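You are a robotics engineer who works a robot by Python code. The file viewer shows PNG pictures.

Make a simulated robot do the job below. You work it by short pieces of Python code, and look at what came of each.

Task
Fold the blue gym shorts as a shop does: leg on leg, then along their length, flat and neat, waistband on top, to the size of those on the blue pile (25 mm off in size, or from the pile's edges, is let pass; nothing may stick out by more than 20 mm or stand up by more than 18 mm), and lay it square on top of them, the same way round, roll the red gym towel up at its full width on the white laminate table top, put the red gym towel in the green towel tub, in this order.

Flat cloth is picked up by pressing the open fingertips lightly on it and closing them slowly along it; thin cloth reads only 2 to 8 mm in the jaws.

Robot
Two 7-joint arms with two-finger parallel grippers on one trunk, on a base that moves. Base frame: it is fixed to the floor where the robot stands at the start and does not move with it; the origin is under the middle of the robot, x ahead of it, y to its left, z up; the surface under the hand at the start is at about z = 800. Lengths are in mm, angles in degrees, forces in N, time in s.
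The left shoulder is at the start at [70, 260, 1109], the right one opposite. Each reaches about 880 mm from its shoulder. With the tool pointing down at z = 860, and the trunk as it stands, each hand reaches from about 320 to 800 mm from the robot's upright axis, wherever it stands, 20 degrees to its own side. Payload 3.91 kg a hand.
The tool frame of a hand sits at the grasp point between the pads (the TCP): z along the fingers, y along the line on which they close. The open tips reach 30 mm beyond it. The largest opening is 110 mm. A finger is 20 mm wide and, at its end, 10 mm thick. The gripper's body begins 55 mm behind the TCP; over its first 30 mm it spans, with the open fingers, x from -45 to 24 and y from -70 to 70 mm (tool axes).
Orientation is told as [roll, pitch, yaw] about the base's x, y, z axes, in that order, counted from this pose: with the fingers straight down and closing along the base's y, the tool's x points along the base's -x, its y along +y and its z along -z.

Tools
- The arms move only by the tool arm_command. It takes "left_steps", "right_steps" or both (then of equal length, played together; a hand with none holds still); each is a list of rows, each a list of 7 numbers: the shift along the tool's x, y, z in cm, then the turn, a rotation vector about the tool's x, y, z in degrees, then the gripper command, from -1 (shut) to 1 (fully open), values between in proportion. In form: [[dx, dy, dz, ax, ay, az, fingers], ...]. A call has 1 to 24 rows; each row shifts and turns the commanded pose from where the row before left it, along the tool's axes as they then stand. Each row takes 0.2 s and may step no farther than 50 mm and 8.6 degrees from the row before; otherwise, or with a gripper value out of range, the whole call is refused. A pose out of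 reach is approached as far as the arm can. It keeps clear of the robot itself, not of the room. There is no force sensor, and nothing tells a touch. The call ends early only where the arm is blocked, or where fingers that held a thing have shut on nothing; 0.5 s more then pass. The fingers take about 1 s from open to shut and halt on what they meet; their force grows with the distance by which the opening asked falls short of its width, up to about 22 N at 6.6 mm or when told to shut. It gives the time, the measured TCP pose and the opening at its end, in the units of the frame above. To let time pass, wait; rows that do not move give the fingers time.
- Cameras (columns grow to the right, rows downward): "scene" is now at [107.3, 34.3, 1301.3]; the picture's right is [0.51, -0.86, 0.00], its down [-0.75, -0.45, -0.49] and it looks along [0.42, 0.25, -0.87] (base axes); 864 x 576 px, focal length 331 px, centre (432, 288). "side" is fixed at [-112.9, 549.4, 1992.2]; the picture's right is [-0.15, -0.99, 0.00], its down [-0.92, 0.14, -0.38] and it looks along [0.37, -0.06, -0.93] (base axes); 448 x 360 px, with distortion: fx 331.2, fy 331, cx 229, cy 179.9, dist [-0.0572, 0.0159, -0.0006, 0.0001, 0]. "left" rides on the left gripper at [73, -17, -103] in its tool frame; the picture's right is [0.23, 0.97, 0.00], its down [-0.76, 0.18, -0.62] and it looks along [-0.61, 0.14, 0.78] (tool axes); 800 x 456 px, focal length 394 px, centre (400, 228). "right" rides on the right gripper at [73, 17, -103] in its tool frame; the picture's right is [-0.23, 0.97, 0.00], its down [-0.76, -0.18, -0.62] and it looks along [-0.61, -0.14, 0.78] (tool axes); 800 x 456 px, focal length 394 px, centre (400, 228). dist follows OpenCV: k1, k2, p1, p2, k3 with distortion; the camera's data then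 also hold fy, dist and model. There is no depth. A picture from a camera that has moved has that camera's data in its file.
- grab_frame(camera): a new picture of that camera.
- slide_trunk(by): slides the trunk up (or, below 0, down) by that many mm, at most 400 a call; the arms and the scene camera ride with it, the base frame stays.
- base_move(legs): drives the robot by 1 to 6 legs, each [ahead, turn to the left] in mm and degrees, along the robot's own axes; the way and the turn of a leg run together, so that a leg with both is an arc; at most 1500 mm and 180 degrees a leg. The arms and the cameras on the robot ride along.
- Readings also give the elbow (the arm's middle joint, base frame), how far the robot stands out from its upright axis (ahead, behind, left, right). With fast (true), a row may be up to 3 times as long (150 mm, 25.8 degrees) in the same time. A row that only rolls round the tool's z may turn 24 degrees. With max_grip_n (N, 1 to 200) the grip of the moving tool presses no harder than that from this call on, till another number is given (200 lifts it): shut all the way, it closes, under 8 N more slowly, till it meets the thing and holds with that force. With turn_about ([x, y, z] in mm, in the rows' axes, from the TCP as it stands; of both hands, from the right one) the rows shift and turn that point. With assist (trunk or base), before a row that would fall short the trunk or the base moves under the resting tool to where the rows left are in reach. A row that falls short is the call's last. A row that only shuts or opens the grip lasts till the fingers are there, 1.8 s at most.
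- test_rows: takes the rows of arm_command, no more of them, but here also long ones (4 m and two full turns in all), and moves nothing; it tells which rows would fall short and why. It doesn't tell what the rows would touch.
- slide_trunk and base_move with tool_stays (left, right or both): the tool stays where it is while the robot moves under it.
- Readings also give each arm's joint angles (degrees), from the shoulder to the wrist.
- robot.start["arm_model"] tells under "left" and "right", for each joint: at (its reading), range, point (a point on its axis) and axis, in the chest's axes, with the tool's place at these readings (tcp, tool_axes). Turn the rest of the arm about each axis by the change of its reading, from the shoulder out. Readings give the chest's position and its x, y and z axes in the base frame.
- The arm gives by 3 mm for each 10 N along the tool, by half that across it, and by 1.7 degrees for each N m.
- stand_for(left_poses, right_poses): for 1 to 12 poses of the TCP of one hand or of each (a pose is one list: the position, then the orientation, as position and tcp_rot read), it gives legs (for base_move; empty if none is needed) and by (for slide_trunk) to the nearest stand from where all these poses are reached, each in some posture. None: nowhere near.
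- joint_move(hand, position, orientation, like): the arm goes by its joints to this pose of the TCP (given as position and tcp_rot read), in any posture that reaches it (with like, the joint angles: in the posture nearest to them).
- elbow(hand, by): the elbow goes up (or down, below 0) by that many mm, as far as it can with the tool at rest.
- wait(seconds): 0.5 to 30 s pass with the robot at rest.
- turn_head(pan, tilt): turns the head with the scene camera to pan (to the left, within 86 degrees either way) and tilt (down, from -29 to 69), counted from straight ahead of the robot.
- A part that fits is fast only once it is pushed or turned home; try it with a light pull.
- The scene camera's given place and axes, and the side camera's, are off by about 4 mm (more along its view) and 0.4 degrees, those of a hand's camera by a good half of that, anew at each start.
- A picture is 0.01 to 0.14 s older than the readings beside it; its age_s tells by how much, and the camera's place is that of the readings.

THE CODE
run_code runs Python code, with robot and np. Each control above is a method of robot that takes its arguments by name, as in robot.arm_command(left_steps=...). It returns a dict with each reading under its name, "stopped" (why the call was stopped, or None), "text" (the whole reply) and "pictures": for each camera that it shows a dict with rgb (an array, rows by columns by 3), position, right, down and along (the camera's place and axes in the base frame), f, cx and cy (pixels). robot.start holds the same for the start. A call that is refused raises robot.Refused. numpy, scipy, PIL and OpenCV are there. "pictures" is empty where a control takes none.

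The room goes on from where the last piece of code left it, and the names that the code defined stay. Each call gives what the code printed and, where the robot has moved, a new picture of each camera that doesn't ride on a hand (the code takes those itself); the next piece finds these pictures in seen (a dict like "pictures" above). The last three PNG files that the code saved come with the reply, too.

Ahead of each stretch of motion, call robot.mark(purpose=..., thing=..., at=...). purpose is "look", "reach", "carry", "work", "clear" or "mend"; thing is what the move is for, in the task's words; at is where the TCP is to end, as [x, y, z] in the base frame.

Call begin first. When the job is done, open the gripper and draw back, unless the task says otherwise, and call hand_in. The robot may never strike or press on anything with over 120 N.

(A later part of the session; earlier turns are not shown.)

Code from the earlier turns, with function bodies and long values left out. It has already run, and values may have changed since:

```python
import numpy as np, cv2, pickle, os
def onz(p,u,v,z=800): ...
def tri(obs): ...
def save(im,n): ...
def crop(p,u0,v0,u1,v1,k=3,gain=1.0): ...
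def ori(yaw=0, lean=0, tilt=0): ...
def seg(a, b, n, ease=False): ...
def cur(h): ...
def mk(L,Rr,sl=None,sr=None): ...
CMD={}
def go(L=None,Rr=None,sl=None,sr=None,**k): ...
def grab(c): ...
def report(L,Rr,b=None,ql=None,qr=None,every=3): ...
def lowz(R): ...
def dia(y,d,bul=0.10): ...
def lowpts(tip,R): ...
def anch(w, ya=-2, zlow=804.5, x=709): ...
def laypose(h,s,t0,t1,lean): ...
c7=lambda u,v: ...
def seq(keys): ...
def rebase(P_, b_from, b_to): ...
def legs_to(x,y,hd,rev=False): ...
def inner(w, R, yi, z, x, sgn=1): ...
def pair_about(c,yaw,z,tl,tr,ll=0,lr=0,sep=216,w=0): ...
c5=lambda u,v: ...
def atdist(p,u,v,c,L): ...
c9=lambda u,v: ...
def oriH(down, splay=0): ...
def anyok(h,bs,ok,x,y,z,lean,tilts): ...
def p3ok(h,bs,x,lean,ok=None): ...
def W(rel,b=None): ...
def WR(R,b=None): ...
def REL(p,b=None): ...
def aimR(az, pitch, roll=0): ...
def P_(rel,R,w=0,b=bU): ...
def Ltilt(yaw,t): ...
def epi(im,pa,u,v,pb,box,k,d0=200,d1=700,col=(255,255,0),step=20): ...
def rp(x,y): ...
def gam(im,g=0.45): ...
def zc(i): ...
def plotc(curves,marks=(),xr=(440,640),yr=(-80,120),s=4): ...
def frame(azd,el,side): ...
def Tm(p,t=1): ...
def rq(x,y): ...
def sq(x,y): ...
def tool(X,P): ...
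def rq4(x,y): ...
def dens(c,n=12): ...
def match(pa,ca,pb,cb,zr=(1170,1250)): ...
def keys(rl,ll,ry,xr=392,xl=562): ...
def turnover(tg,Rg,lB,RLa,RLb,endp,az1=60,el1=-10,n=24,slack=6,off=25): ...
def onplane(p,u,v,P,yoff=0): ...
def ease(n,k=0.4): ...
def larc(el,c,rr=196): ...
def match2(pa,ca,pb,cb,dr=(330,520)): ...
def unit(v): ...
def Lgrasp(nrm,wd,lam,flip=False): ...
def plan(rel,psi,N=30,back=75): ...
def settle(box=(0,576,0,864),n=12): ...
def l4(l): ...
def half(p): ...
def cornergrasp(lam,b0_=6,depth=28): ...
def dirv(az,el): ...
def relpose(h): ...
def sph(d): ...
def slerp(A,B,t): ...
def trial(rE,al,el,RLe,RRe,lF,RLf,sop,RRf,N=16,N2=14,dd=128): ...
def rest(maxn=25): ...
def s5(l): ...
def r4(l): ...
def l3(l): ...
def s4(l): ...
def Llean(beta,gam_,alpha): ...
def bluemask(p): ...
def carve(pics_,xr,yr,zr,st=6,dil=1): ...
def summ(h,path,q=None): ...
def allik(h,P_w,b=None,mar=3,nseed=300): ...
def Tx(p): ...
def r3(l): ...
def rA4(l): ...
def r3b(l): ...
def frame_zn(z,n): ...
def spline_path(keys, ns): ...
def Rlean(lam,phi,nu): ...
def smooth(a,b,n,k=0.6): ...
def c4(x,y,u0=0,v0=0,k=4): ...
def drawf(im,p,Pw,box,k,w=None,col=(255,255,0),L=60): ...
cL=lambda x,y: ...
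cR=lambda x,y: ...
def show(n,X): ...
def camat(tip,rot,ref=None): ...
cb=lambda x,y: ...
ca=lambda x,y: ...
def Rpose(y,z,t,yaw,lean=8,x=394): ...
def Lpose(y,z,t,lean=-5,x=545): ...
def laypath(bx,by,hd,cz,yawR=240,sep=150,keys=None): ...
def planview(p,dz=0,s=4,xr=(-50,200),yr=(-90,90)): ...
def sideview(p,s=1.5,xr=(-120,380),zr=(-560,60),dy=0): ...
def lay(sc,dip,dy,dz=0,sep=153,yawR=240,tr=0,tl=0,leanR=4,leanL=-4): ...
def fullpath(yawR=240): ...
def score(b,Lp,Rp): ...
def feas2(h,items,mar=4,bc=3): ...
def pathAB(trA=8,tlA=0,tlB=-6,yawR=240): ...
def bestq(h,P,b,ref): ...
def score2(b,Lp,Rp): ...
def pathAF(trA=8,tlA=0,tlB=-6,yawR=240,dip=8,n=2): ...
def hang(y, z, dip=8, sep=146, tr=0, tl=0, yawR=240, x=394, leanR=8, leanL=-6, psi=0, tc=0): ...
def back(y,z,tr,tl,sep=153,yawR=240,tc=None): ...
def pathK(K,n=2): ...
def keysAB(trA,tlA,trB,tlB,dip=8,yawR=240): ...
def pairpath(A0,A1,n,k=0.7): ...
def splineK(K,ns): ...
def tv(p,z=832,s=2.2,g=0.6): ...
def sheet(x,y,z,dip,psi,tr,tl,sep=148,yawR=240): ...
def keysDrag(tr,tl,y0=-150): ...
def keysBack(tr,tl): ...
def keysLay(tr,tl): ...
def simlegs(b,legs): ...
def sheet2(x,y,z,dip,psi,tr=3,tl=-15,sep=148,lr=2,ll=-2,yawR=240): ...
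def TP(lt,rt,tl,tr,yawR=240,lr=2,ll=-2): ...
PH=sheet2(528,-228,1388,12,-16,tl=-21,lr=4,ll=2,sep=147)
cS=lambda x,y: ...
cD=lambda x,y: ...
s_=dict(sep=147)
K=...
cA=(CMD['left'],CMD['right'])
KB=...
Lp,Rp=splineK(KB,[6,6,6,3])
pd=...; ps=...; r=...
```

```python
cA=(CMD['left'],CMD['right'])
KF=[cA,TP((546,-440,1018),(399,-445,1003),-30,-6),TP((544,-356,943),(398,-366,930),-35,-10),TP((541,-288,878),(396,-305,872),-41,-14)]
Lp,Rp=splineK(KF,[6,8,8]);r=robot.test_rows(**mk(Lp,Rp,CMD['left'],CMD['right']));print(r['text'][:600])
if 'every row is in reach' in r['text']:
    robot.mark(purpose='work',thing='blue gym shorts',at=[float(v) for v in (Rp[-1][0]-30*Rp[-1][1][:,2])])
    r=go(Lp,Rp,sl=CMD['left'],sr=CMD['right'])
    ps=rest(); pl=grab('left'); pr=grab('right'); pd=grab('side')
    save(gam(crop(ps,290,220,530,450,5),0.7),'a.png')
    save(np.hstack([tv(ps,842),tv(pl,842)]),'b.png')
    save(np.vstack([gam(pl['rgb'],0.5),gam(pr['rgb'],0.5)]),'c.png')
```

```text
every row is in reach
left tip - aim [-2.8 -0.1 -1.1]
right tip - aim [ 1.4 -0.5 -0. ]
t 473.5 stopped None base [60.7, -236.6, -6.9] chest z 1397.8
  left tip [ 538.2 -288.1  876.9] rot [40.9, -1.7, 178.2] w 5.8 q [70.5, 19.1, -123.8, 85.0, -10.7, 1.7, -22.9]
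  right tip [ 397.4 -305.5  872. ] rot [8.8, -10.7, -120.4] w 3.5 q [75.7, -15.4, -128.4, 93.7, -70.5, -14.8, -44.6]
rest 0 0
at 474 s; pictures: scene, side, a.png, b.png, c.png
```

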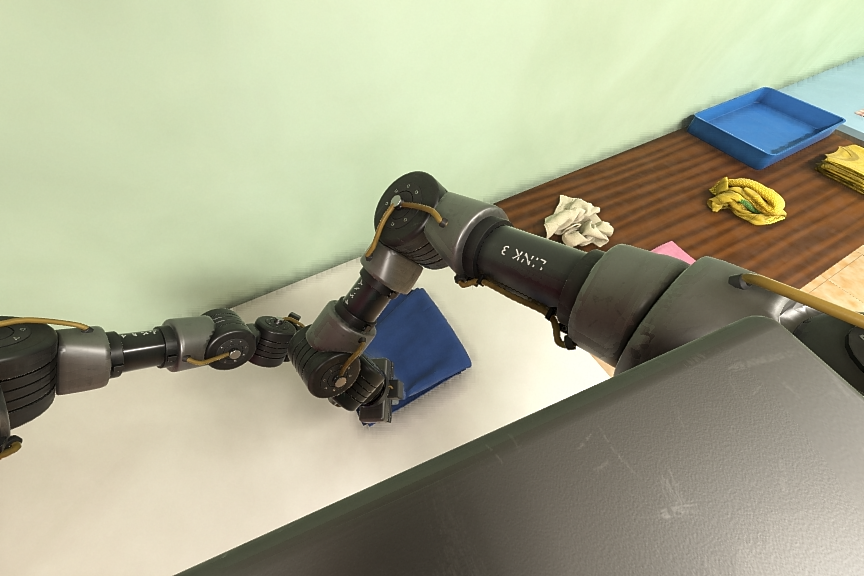

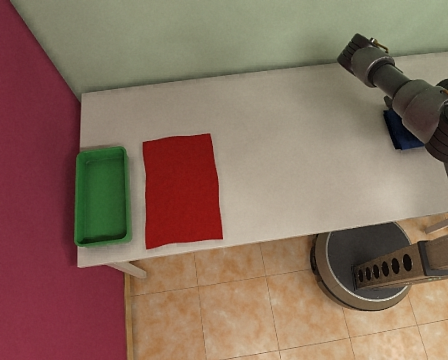

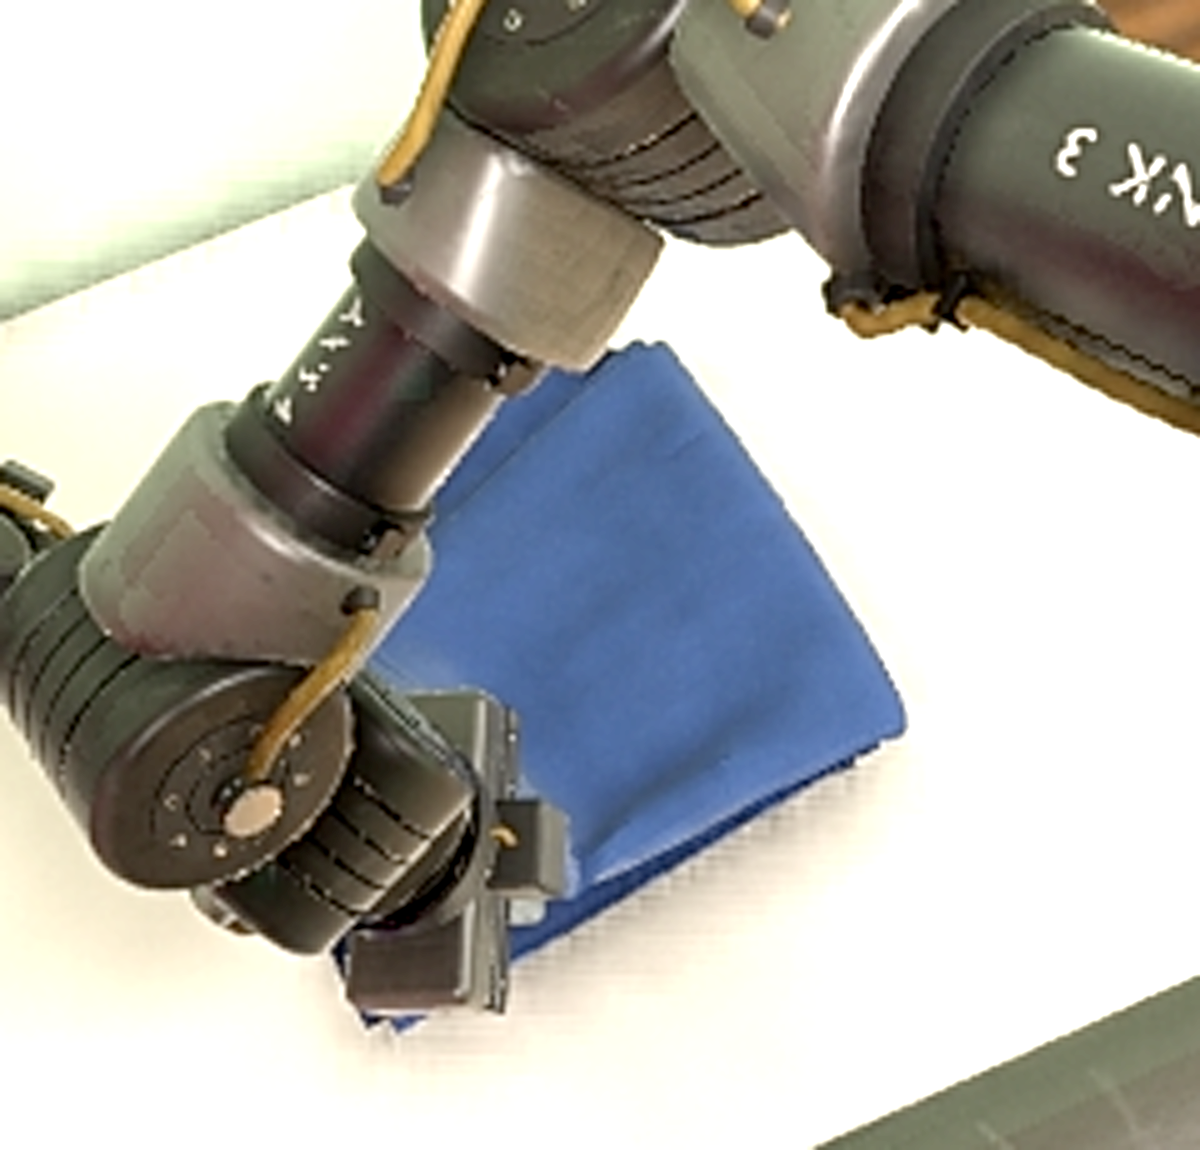

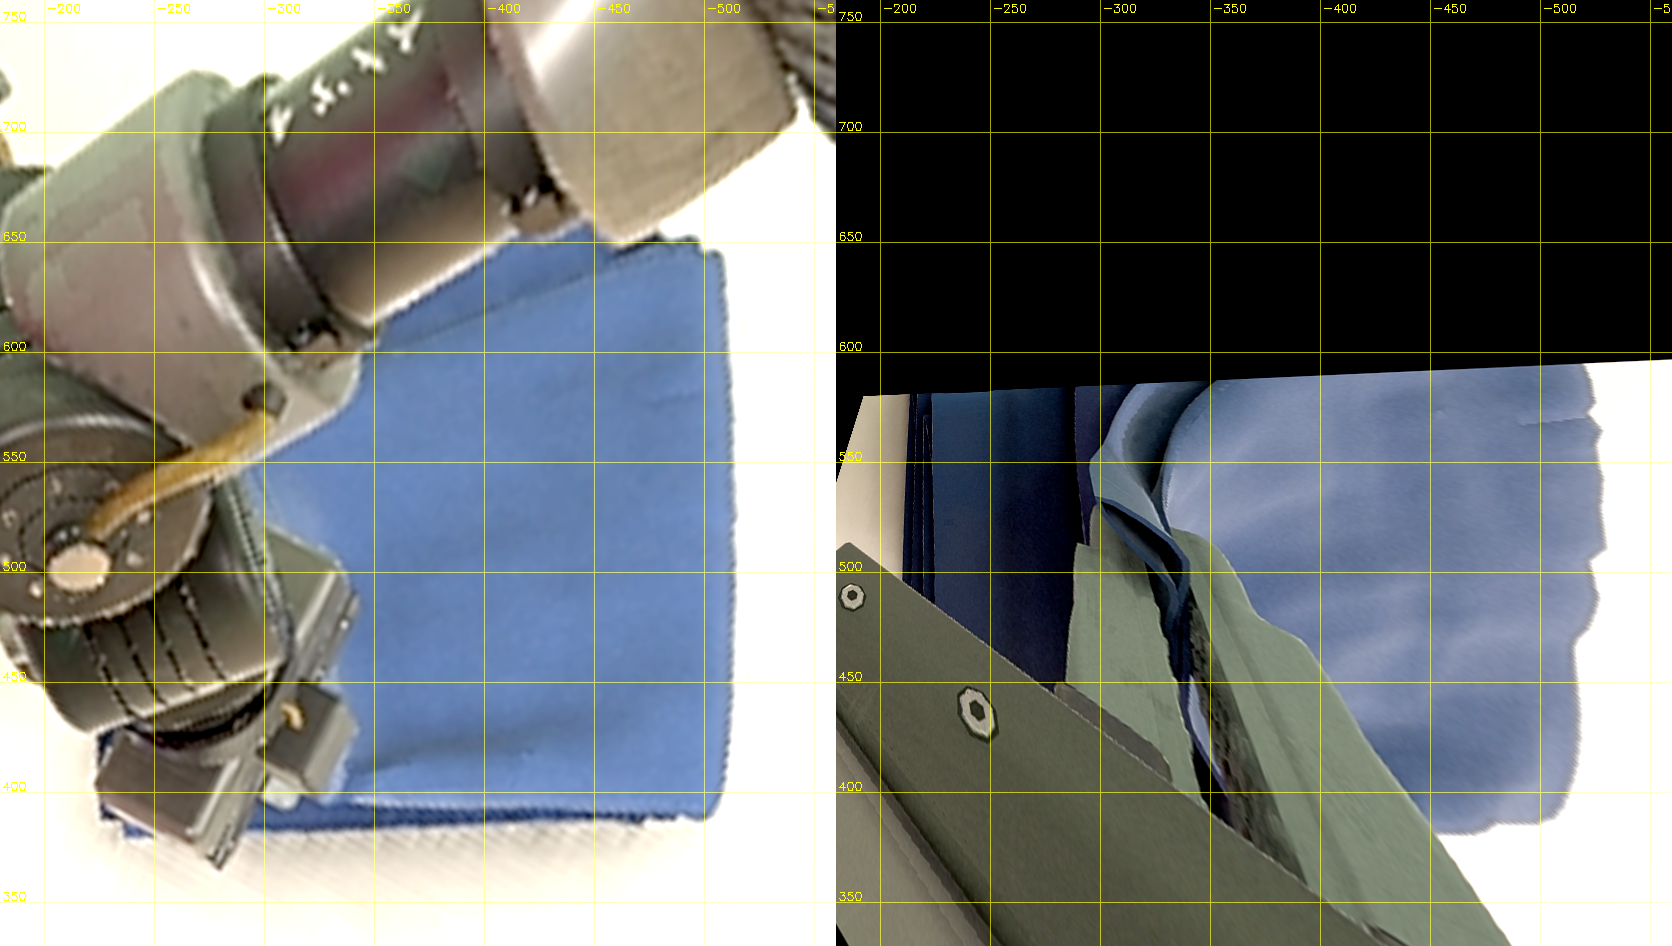

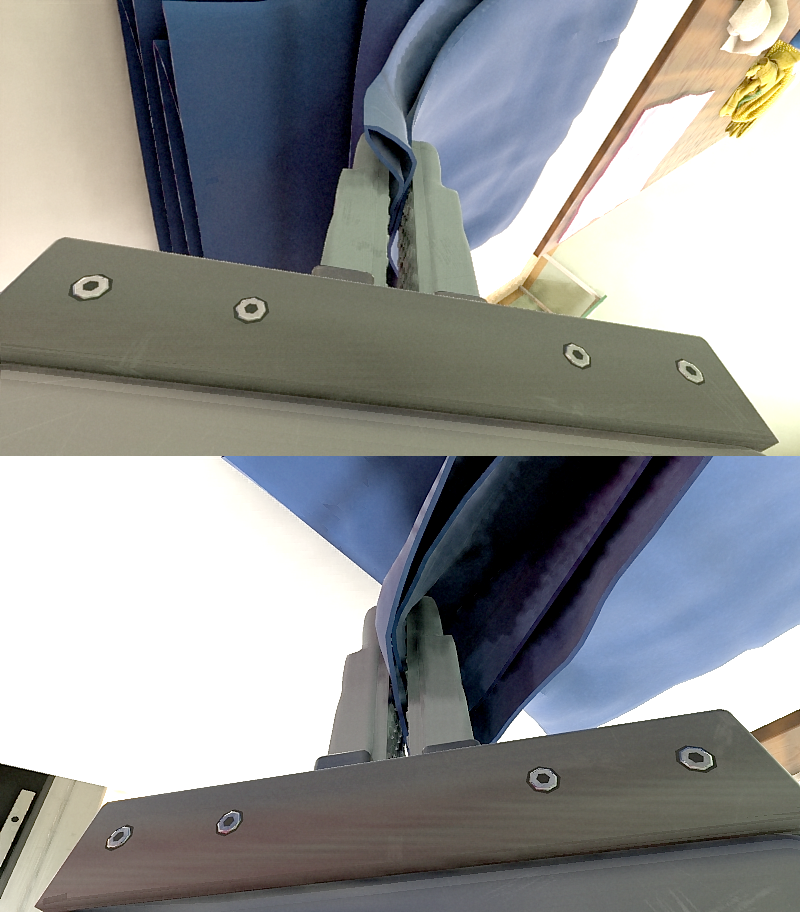

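```python
cA=(CMD['left'],CMD['right'])
for trF in(-24,-20,-17,-14):
    KF=[cA,TP((539,-272,847),(396,-291,851),-54,trF)]
    Lp,Rp=splineK(KF,[5])
    RF=Rp[-1][1];LF=Lp[-1]
    rel=[((396,-291,851),20),((396,-285,862),22),((396,-276,877),22),((396,-265,893),22),((395,-254,912),22),((393,-246,935),22),((388,-245,960),22)]
    R2=[(np.array(p,float),RF,w) for p,w in rel];L2=[LF]*len(R2)
    r=robot.test_rows(**mk(Lp+L2,Rp+R2,CMD['left'],CMD['right']));print(trF,r['text'][:300])
    if 'every row is in reach' in r['text']: break
report(Lp+L2,Rp+R2,every=2)
```

```text
-24 right hand would fall short: row 5, 9, 10, 11 (row 5: the arm would meet the robot's body; short by 6.0 mm and 2.0 degrees; the last pose is in reach with the trunk moved by -550.0 mm; with assist the robot looks for a place from which the rows are in reach)
-20 right hand would fall short: row 10, 11 (row 10: joint 2, 5 at its end (1 is at the shoulder); short by 12.0 mm and 0.0 degrees; the last pose is in reach with the trunk moved by -200.0 mm; with assist the robot looks for a place from which the rows are in reach)
-17 every row is in reach
0 [66, 22, -117, 84, -12, 3, -29] 0 [73, -16, -127, 91, -73, -15, -45] 0 pair 40 body 85 17
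2 [58, 25, -109, 81, -13, 7, -37] 0 [71, -18, -127, 87, -75, -15, -46] 0 pair 39 body 86 13
4 [52, 27, -104, 76, -12, 14, -44] 0 [68, -18, -124, 83, -79, -17, -49] 0 pair 38 body 86 9
6 [51, 27, -100, 76, -15, 13, -46] 0 [69, -19, -123, 84, -80, -16, -48] 0 pair 42 body 86 9
8 [50, 27, -98, 76, -17, 13, -47] 0 [72, -21, -121, 86, -82, -13, -45] 2 pair 57 body 86 8
10 [49, 27, -95, 75, -19, 13, -49] 0 [78, -21, -117, 92, -82, -8, -41] 16 pair 65 body 85 12
11 [48, 27, -94, 75, -19, 12, -49] 0 [82, -21, -116, 97, -82, -6, -38] 18 pair 77 body 85 14
at 474 s; pictures: scene, side
```

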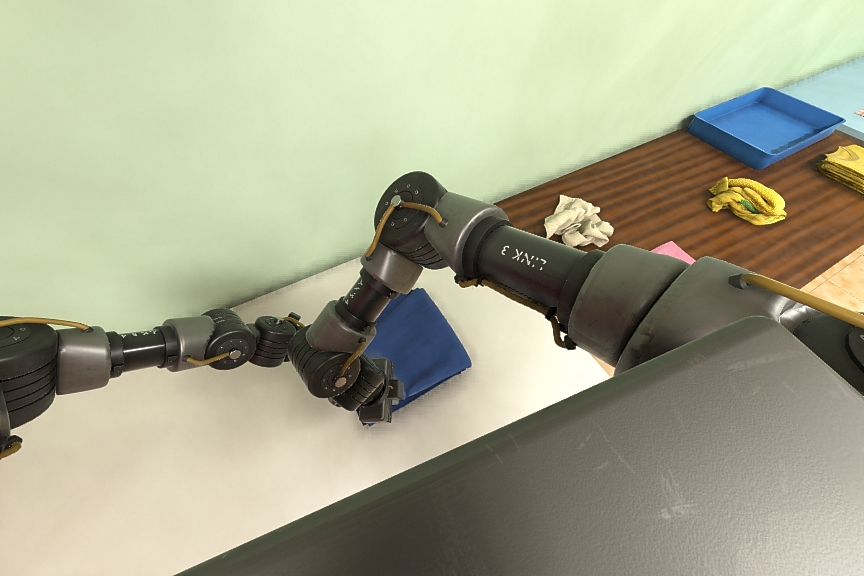

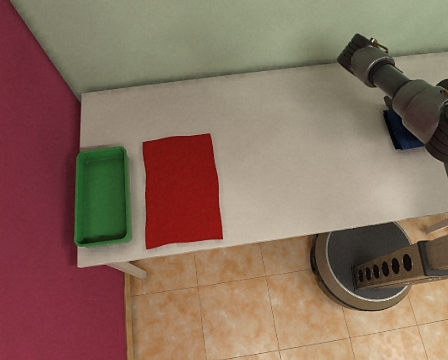

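```python
KF=[cA,TP((537,-272,847),(398,-291,851),-52,-17)]
Lp,Rp=splineK(KF,[5])
rel=[((398,-291,851),20,-17),((398,-285,862),22,-17),((398,-276,877),22,-16),((398,-266,893),22,-14),((397,-256,912),22,-11),((395,-250,935),22,-7),((392,-255,965),22,-3),((388,-275,995),22,0)]
R2=[(np.array(p,float),ori(240,2,t),w) for p,w,t in rel]
LF=Lp[-1];L2=[LF]*4+[(np.array((537+14*s,-272,847-1*s)),ori(180,-2,-52-8*s),0) for s in(0.25,0.55,0.85,1)]
r=robot.test_rows(**mk(Lp+L2,Rp+R2,CMD['left'],CMD['right']));print(r['text'][:300])
if 'every row is in reach' in r['text']:
    robot.mark(purpose='work',thing='blue gym shorts',at=[float(v) for v in (Rp[-1][0]-30*Rp[-1][1][:,2])])
    r=go(Lp,Rp,sl=CMD['left'],sr=CMD['right'])
    robot.mark(purpose='clear',thing='blue gym shorts',at=[float(v) for v in (R2[-1][0]-30*R2[-1][1][:,2])])
    r=go(L2,R2,sl=CMD['left'],sr=CMD['right'])
    ps=rest(); pl=grab('left'); pr=grab('right'); pd=grab('side')
    save(gam(crop(ps,290,220,530,450,5),0.7),'a.png')
    save(gam(crop(pd,348,20,448,170,8),0.6),'b.png')
    save(np.vstack([gam(pl['rgb'],0.5),gam(pr['rgb'],0.5)]),'c.png')
```

```text
every row is in reach
left tip - aim [-2.3 -0.6 -0. ]
right tip - aim [ 0.  -0.8  0.4]
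t 475.0 stopped None base [60.7, -236.6, -6.9] chest z 1398.9
  left tip [ 534.7 -272.6  847. ] rot [51.8, -1.5, 178.1] w 5.8 q [61.2, 22.6, -122.6, 76.8, 1.5, 12.2, -31.3]
  right tip [ 398.  -291.8  851.4] rot [10.2, -13.6, -120.7] w 3.5 q [70.8, -18.9, -128.5, 84.0, -73.8, -13.9, -48.5]
left tip - aim [-0.3 -0.7 -0.4]
right tip - aim [-0.4 -1.7 -0.3]
t 478.3 stopped None base [60.7, -236.6, -6.9] chest z 1398.7
  left tip [ 550.7 -272.7  845.6] rot [59.7, -0.8, 178.0] w 5.8 q [56.5, 22.6, -119.7, 68.3, 7.8, 22.8, -33.2]
  right tip [ 387.6 -276.7  994.7] rot [2.0, 1.1, -119.7] w 22.6 q [88.5, -7.0, -113.6, 117.1, -70.6, -13.8, -34.8]
rest 1 0
at 479 s; pictures: scene, side, a.png, b.png, c.png
```

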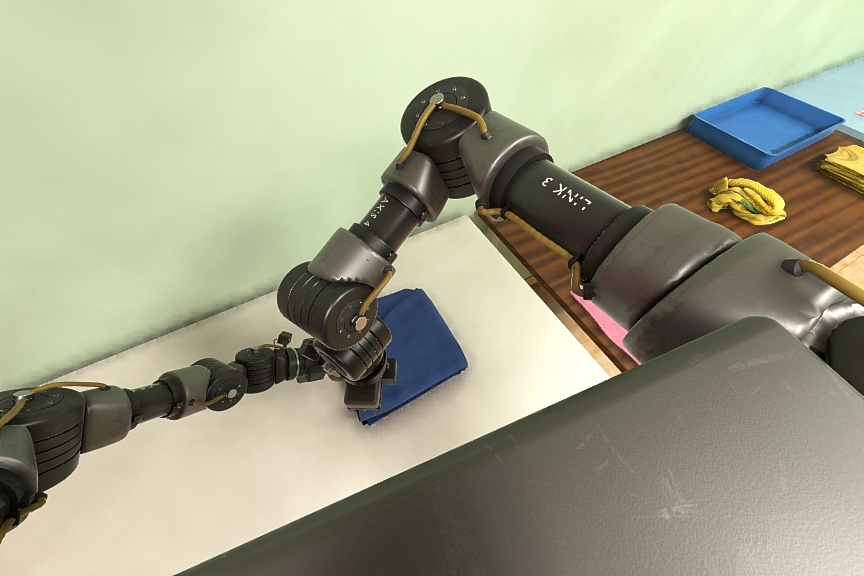

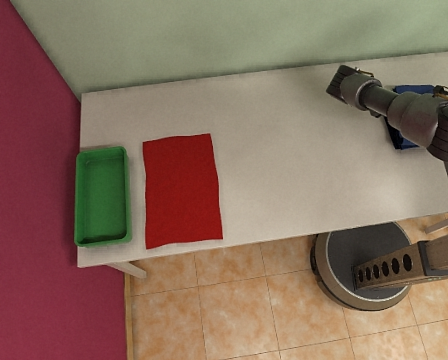

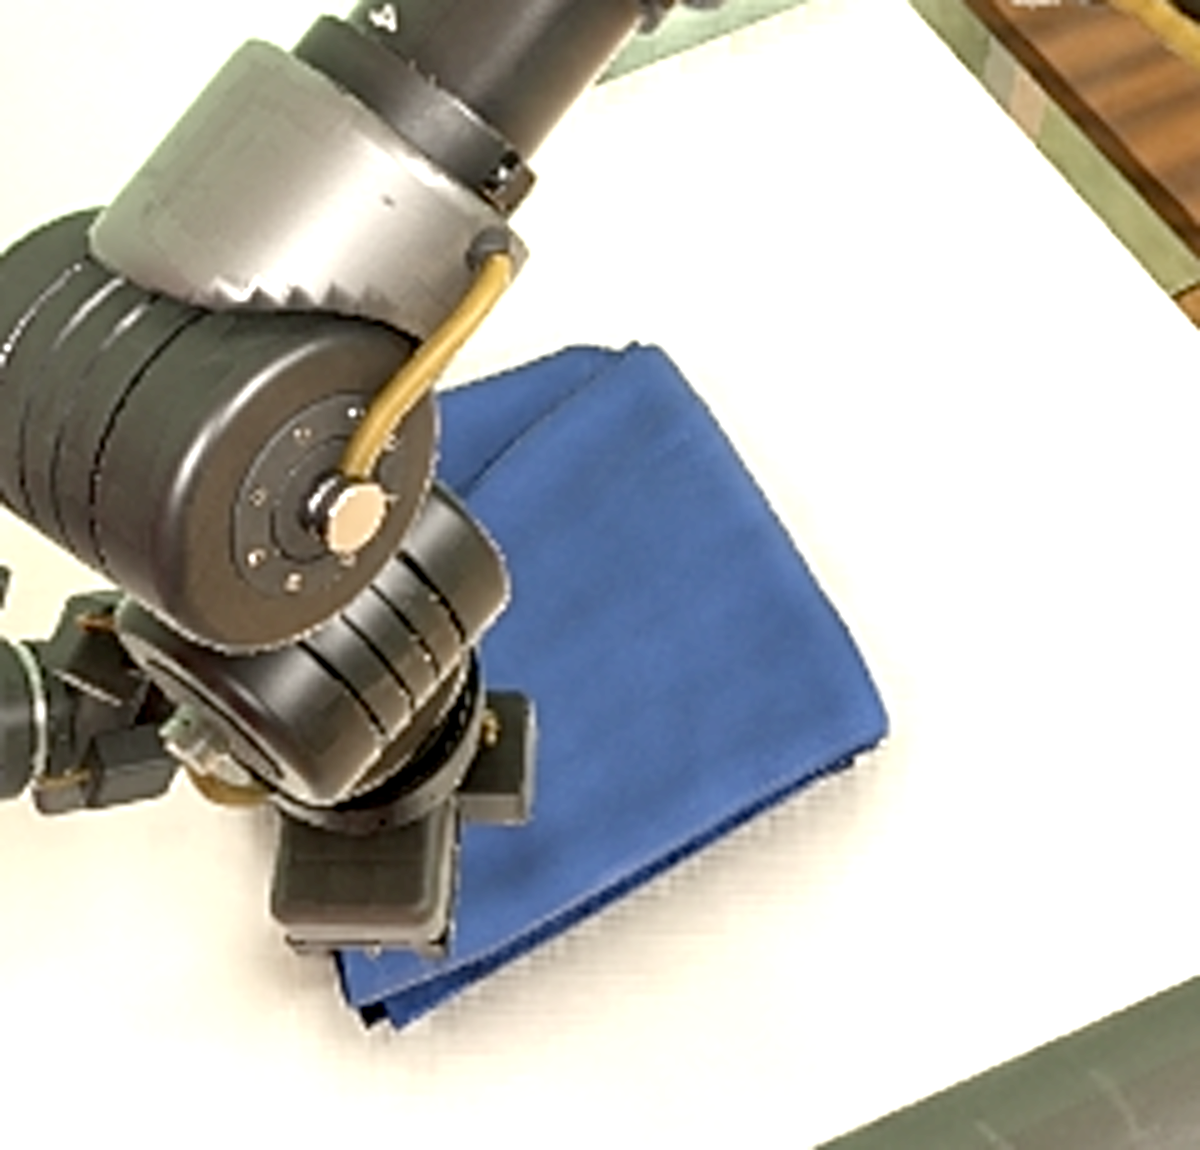

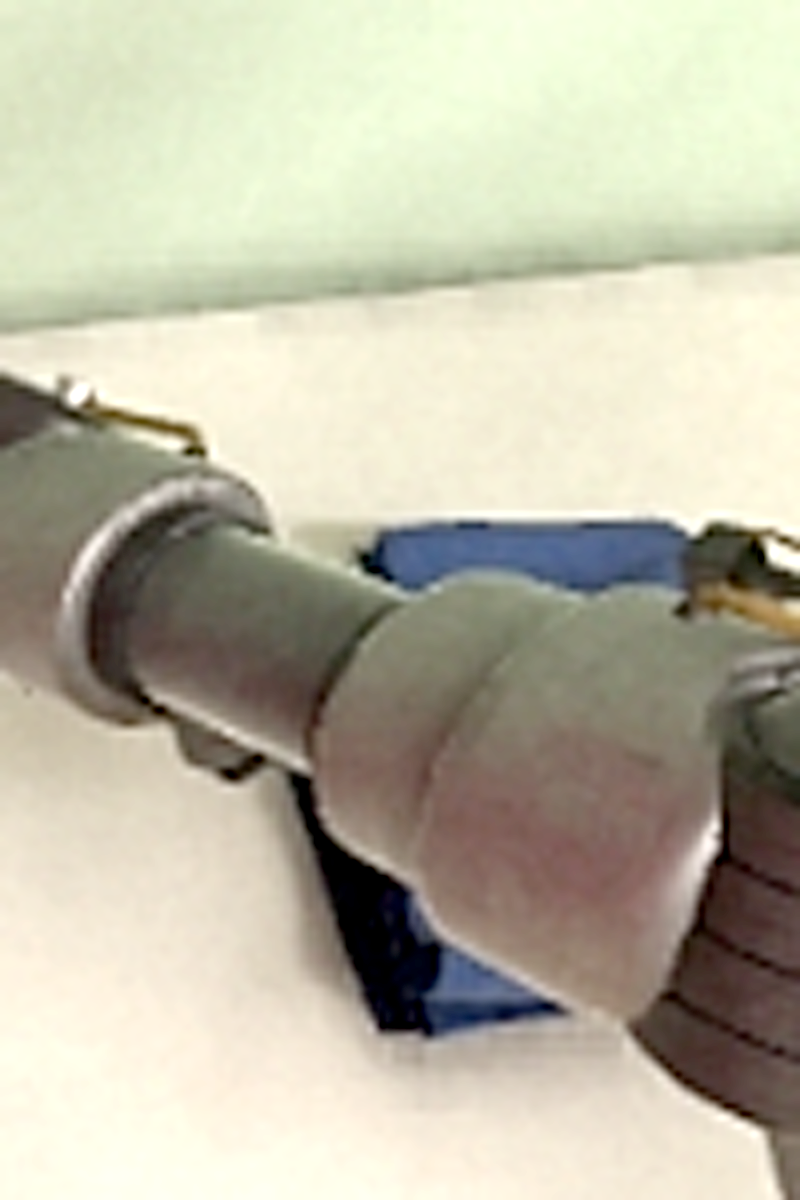

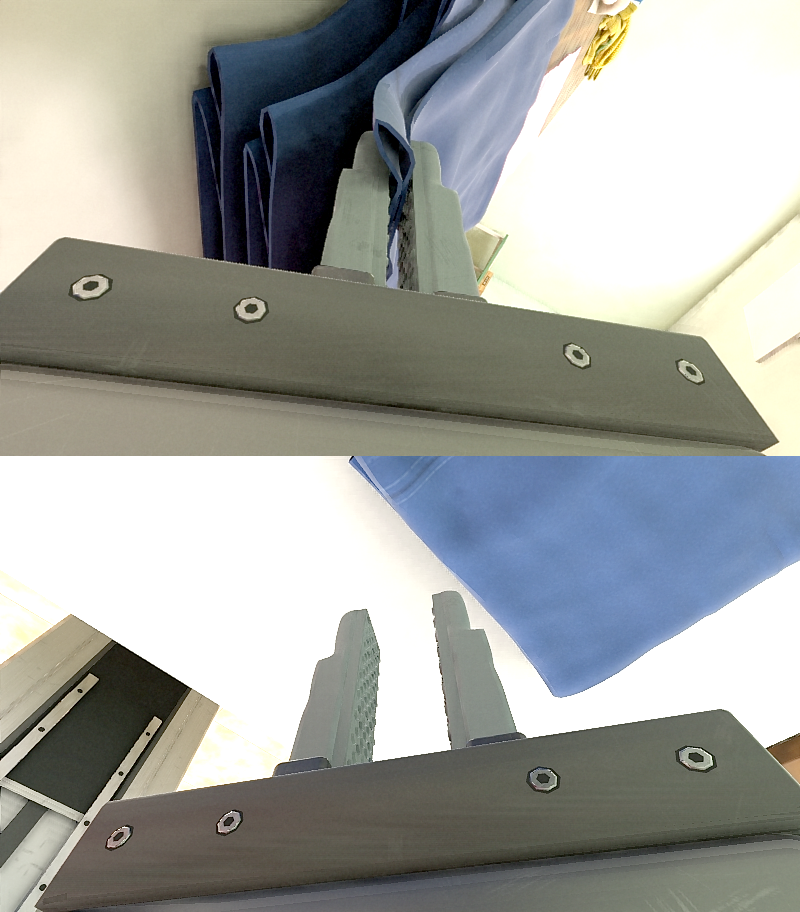

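```python
save(np.hstack([tv(ps,845),tv(pr,845)]),'a.png')
cS=lambda x,y:(290+x/5,220+y/5);cD=lambda x,y:(348+x/8,20+y/8)
print('wb centre corner',tri([(ps,*cS(352,1005)),(pd,*cD(418,998))]))
print('pile corner',tri([(ps,*cS(398,1030)),(pd,*cD(432,1035))]))
print('fold near corner',tri([(ps,*cS(886,735)),(pr,562,240)]))
```

```text
wb centre corner (array([ 402.9, -222.5,  832.3]), [0.1, 0.1])
pile corner (array([ 389.4, -235.1,  813.2]), [0.6, 0.6])
fold near corner (array([ 391.9, -492.3,  851.3]), [3.9, 3.9])
at 479 s; pictures: a.png
```

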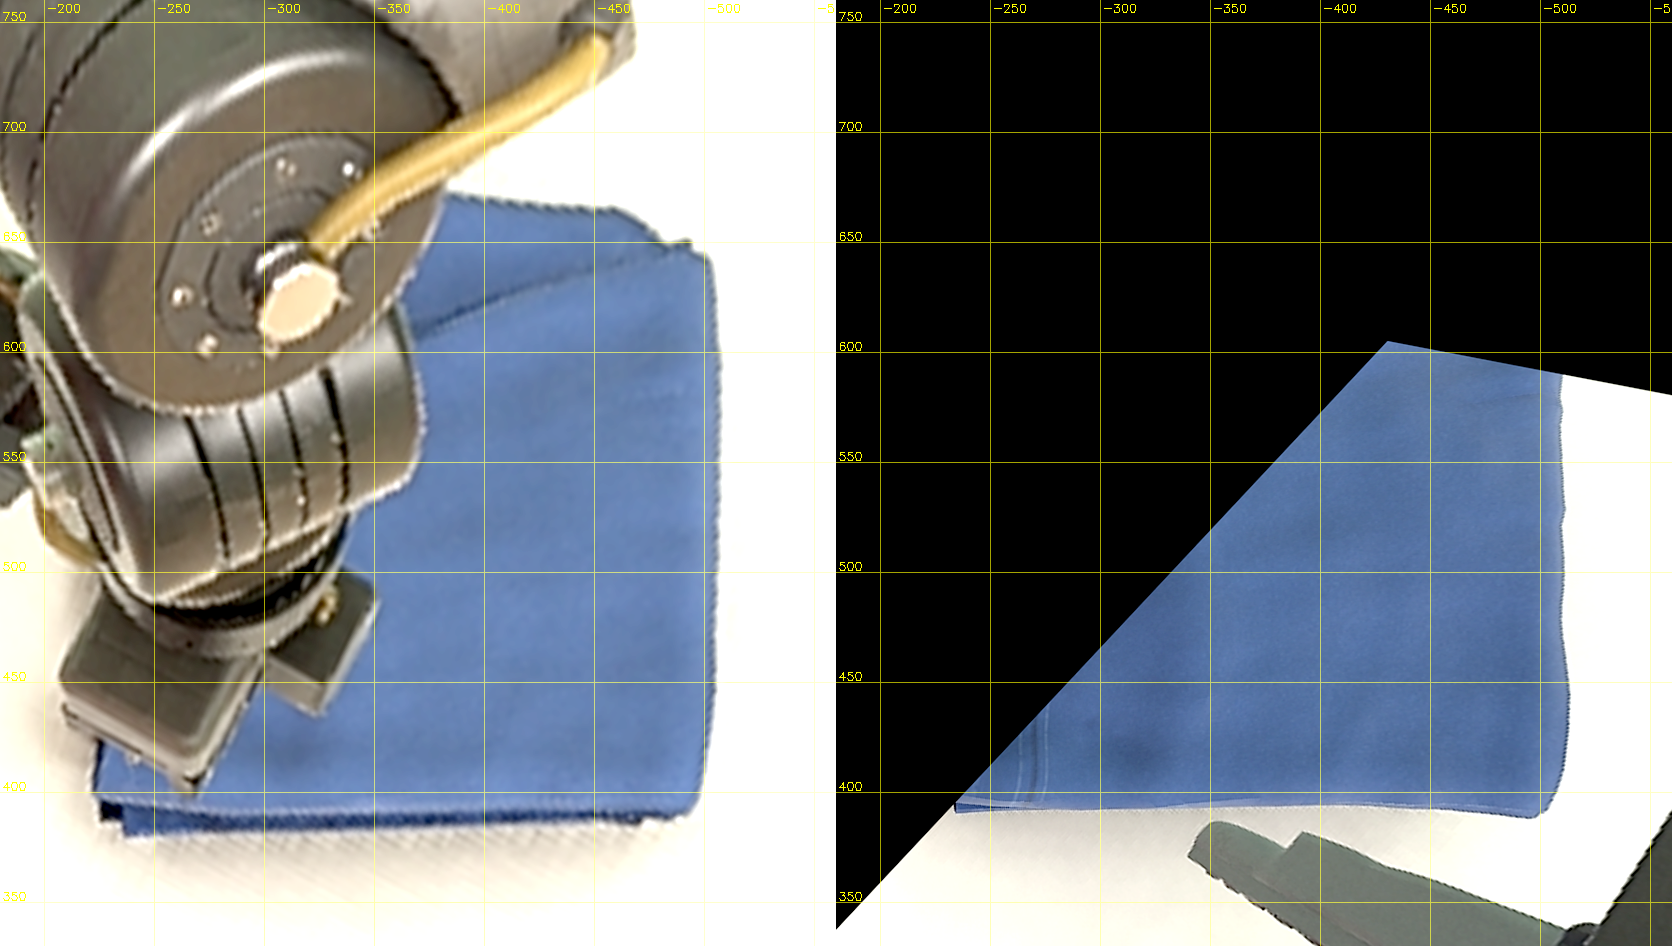

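```python
LF=CMD['left'];RL_=LF[1];l0=LF[0]
L2=[(l0+[0,0,1],RL_,16),(l0+[0,10,3],RL_,18),(l0+[0,24,6],RL_,20),(l0+[0,42,11],RL_,20),(l0+[0,60,22],RL_,20)]
Lend=(np.array((600,-170,960.)),ori(180,0,-35),20)
L2+=seg(L2[-1],Lend,7,ease=True)
Rend=(np.array((385,-470,960.)),ori(180,0,0),0)
R0_=CMD['right'];R2=[R0_]*2+seg(R0_,Rend,10,ease=True)
r=robot.test_rows(**mk(L2,R2,CMD['left'],CMD['right']));print(r['text'][:400]);report(L2,R2,every=4)
if 'every row is in reach' in r['text']:
    robot.mark(purpose='clear',thing='blue gym shorts',at=[float(v) for v in (L2[-1][0]-30*L2[-1][1][:,2])])
    r=go(L2,R2,sl=CMD['left'],sr=CMD['right'])
    ps=rest(); pl=grab('left'); pr=grab('right'); pd=grab('side')
    save(gam(crop(ps,290,220,530,450,5),0.7),'a.png')
    save(np.hstack([tv(ps,842),tv(pl,842)]),'b.png')
    save(np.vstack([gam(pl['rgb'],0.5),gam(pr['rgb'],0.5)]),'c.png')
```

```text
every row is in reach
0 [55, 24, -115, 69, 4, 23, -37] 0 [92, -9, -117, 117, -65, -12, -33] 0 pair 139 body 82 36
4 [53, 34, -105, 77, -7, 24, -45] 0 [92, -3, -121, 122, -63, -16, -21] 0 pair 175 body 102 48
8 [63, 38, -100, 89, -27, 9, -40] 0 [89, 13, -124, 127, -62, -21, -4] 0 pair 231 body 113 77
11 [70, 38, -98, 93, -41, 2, -34] 0 [87, 24, -124, 128, -62, -23, 2] 0 pair 290 body 114 95
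left tip - aim [-0.2 -0.1  0.2]
right tip - aim [-0.5 -1.8 -0.2]
t 481.9 stopped None base [60.7, -236.6, -6.9] chest z 1397.6
  left tip [ 599.8 -170.1  960.2] rot [35.0, 0.1, 179.7] w 19.8 q [84.4, 33.2, -124.3, 94.0, -21.0, 7.2, -23.5]
  right tip [ 384.5 -471.8  959.8] rot [-0.1, 0.2, 180.0] w 0.0 q [85.0, 26.2, -120.3, 127.4, -65.7, -23.1, 0.5]
rest 0 0
at 482 s; pictures: scene, side, a.png, b.png, c.png
```

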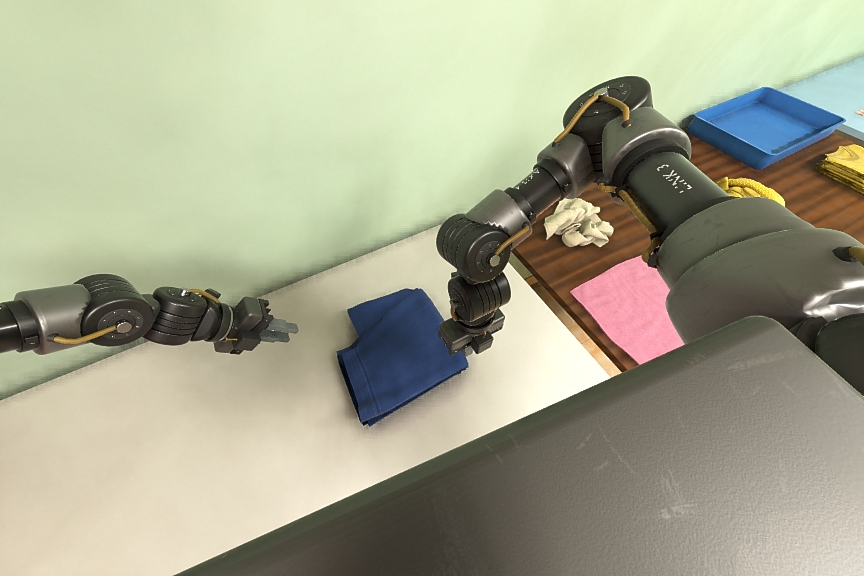

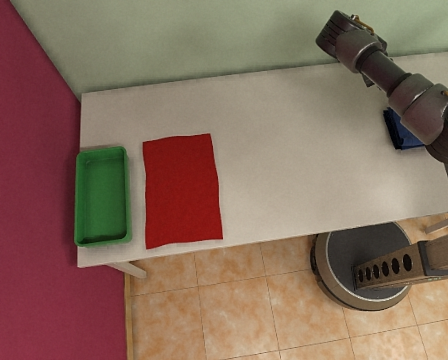

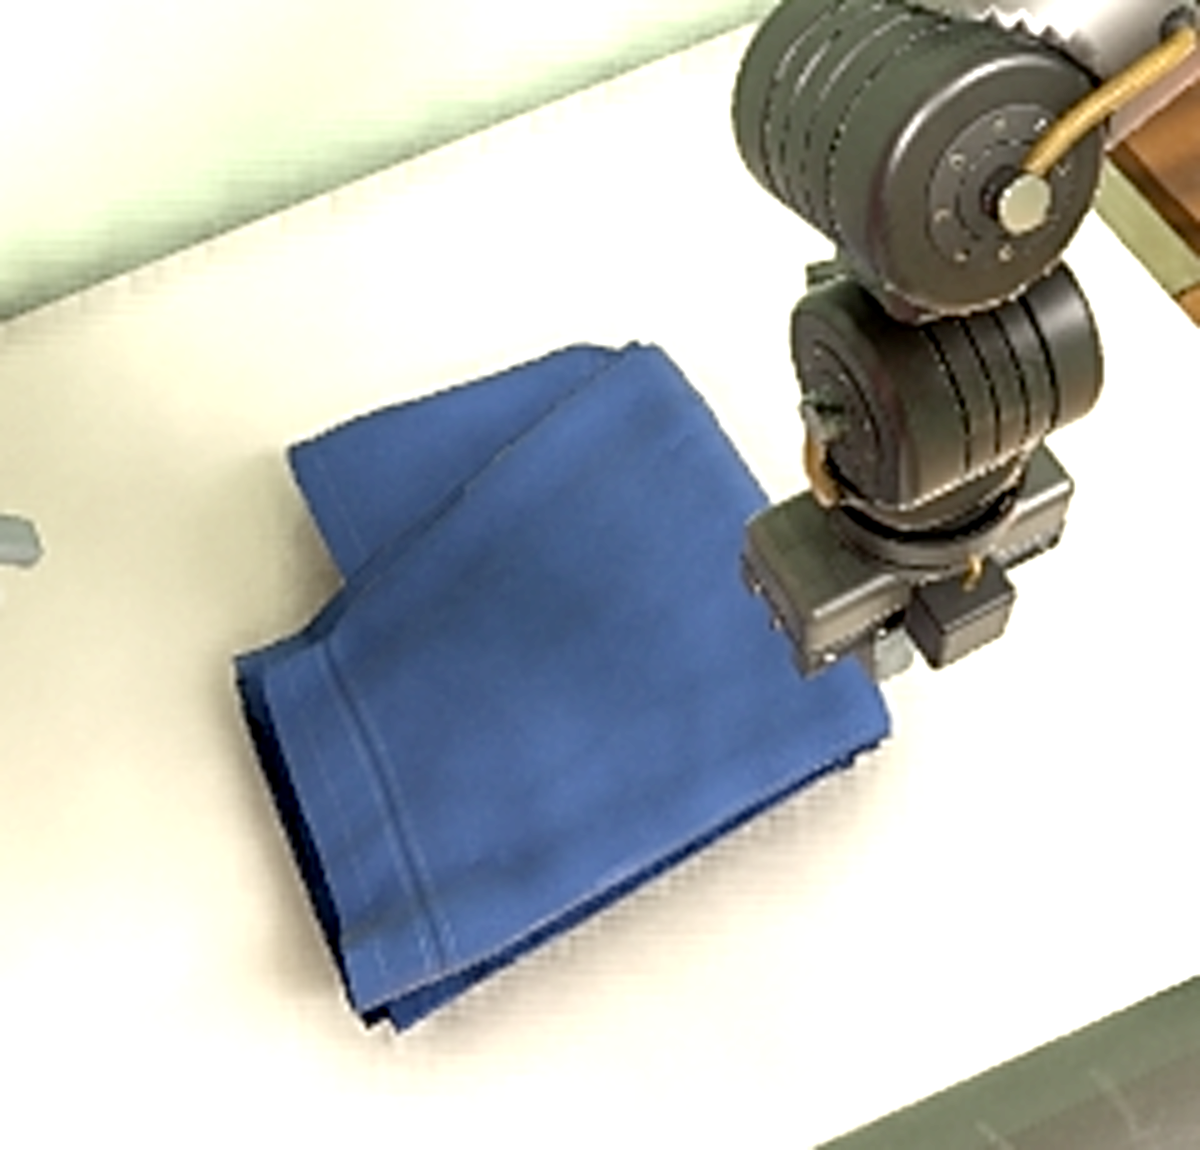

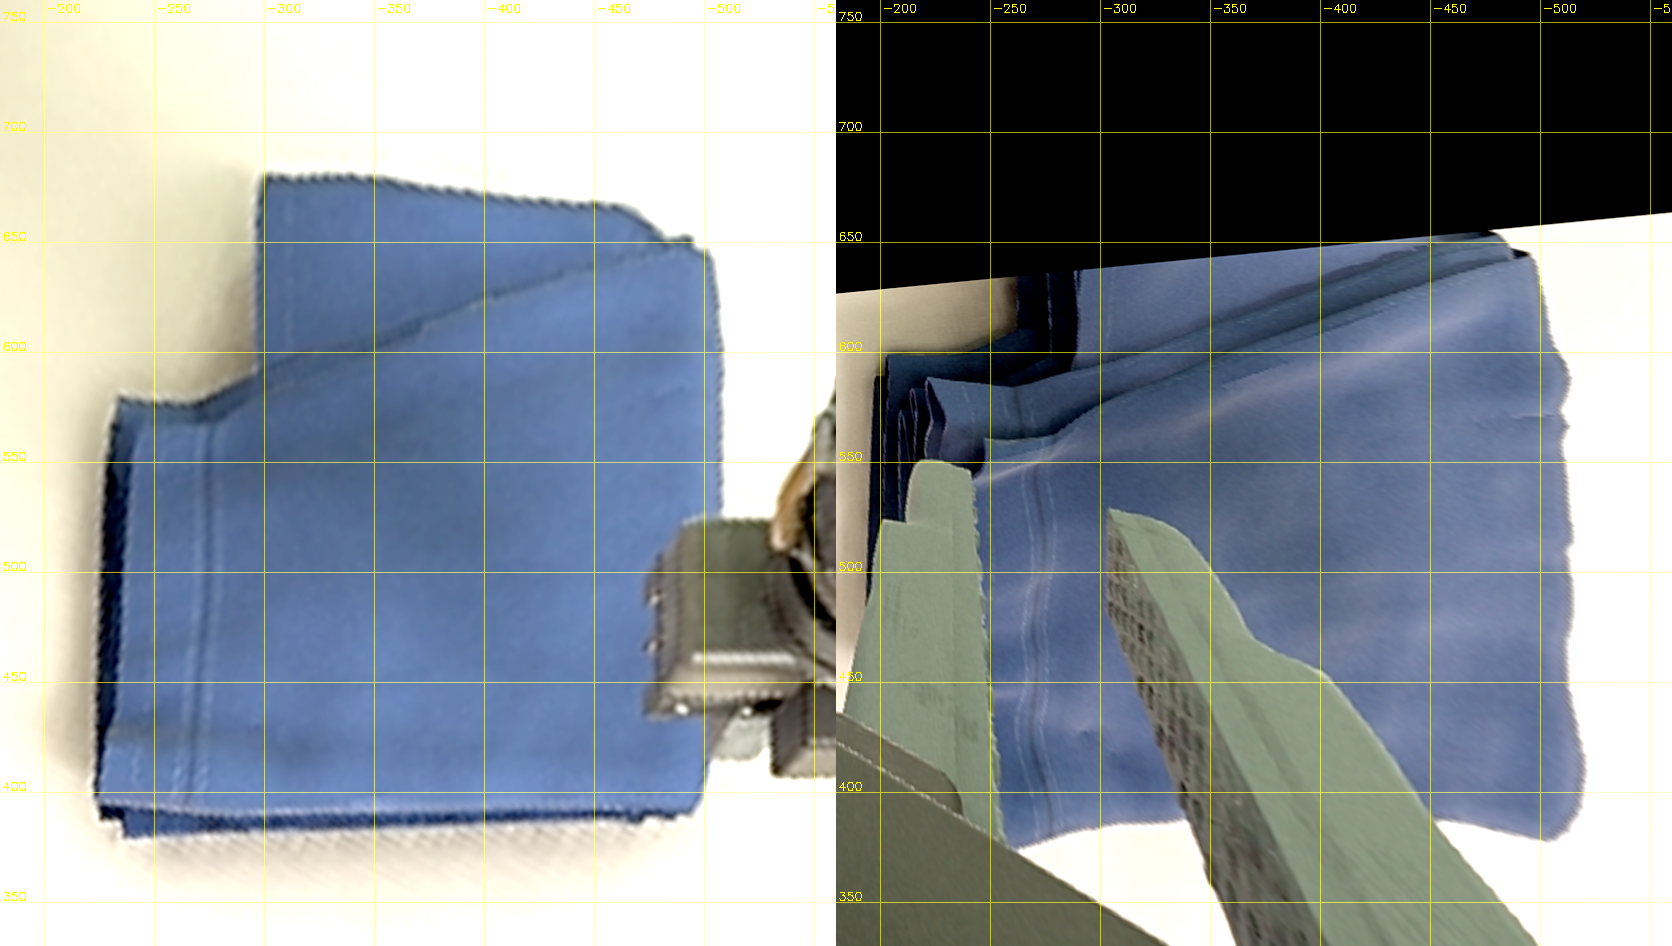

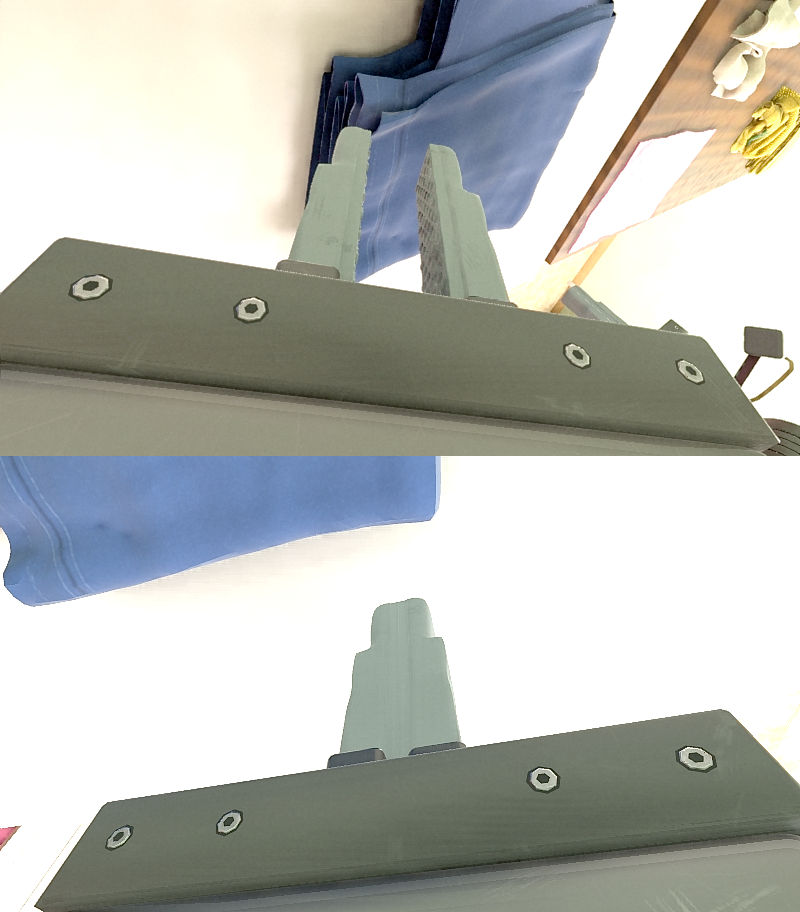

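```python
import inspect
ps=grab('scene'); pl=grab('left'); pr=grab('right'); pd=grab('side')
save(ps['rgb'],'s.png'); save(pl['rgb'],'l.png'); save(pr['rgb'],'r.png')
for p in (ps,pl,pr): print(np.round(p['position'],1), np.round(p['along'],2))
```

```text
[ 170.8 -273.8 1596.7] [ 0.5  -0.28 -0.82]
[ 673.   -80.1 1059.3] [-0.61 -0.56 -0.56]
[ 457.5 -489.6 1092.7] [-0.6   0.14 -0.78]
at 482 s; pictures: s.png, l.png, r.png
```

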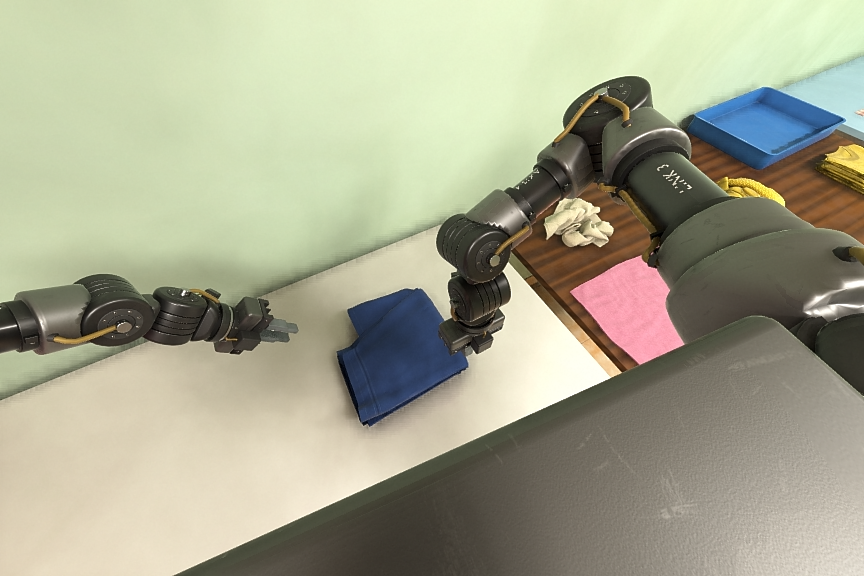

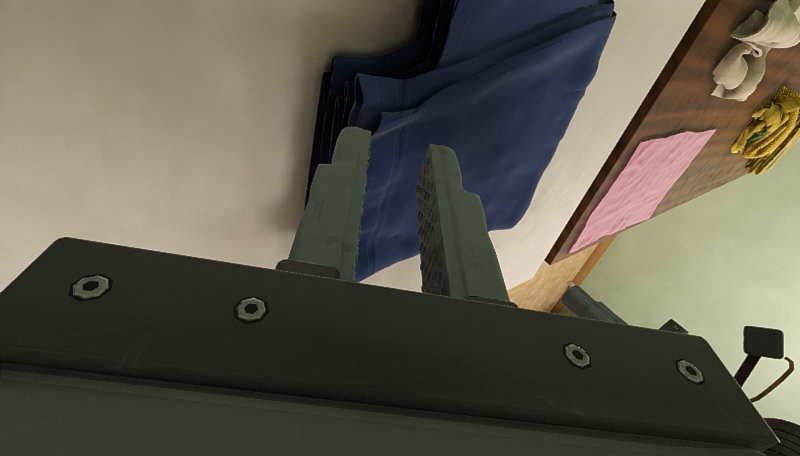

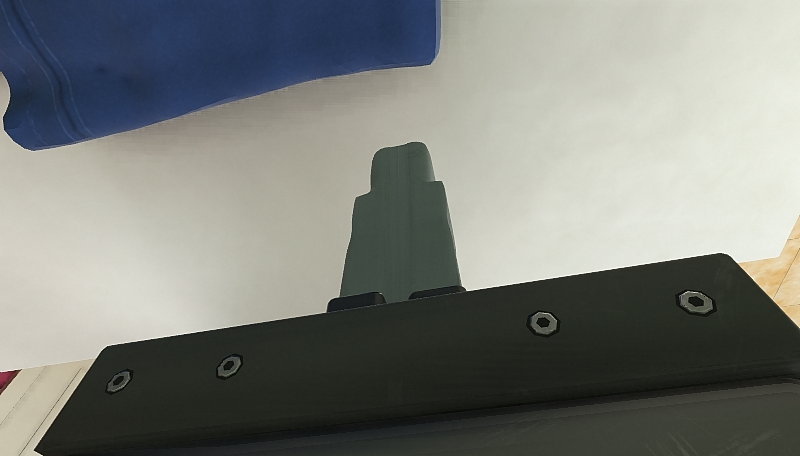

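```python
save(gam(crop(ps,320,270,480,440,6),0.6),'a.png')
save(gam(crop(pl,290,0,630,290,3),0.6),'b.png')
save(gam(crop(pr,0,0,460,170,3),0.6),'c.png')
```

```text
at 482 s; pictures: a.png, b.png, c.png
```

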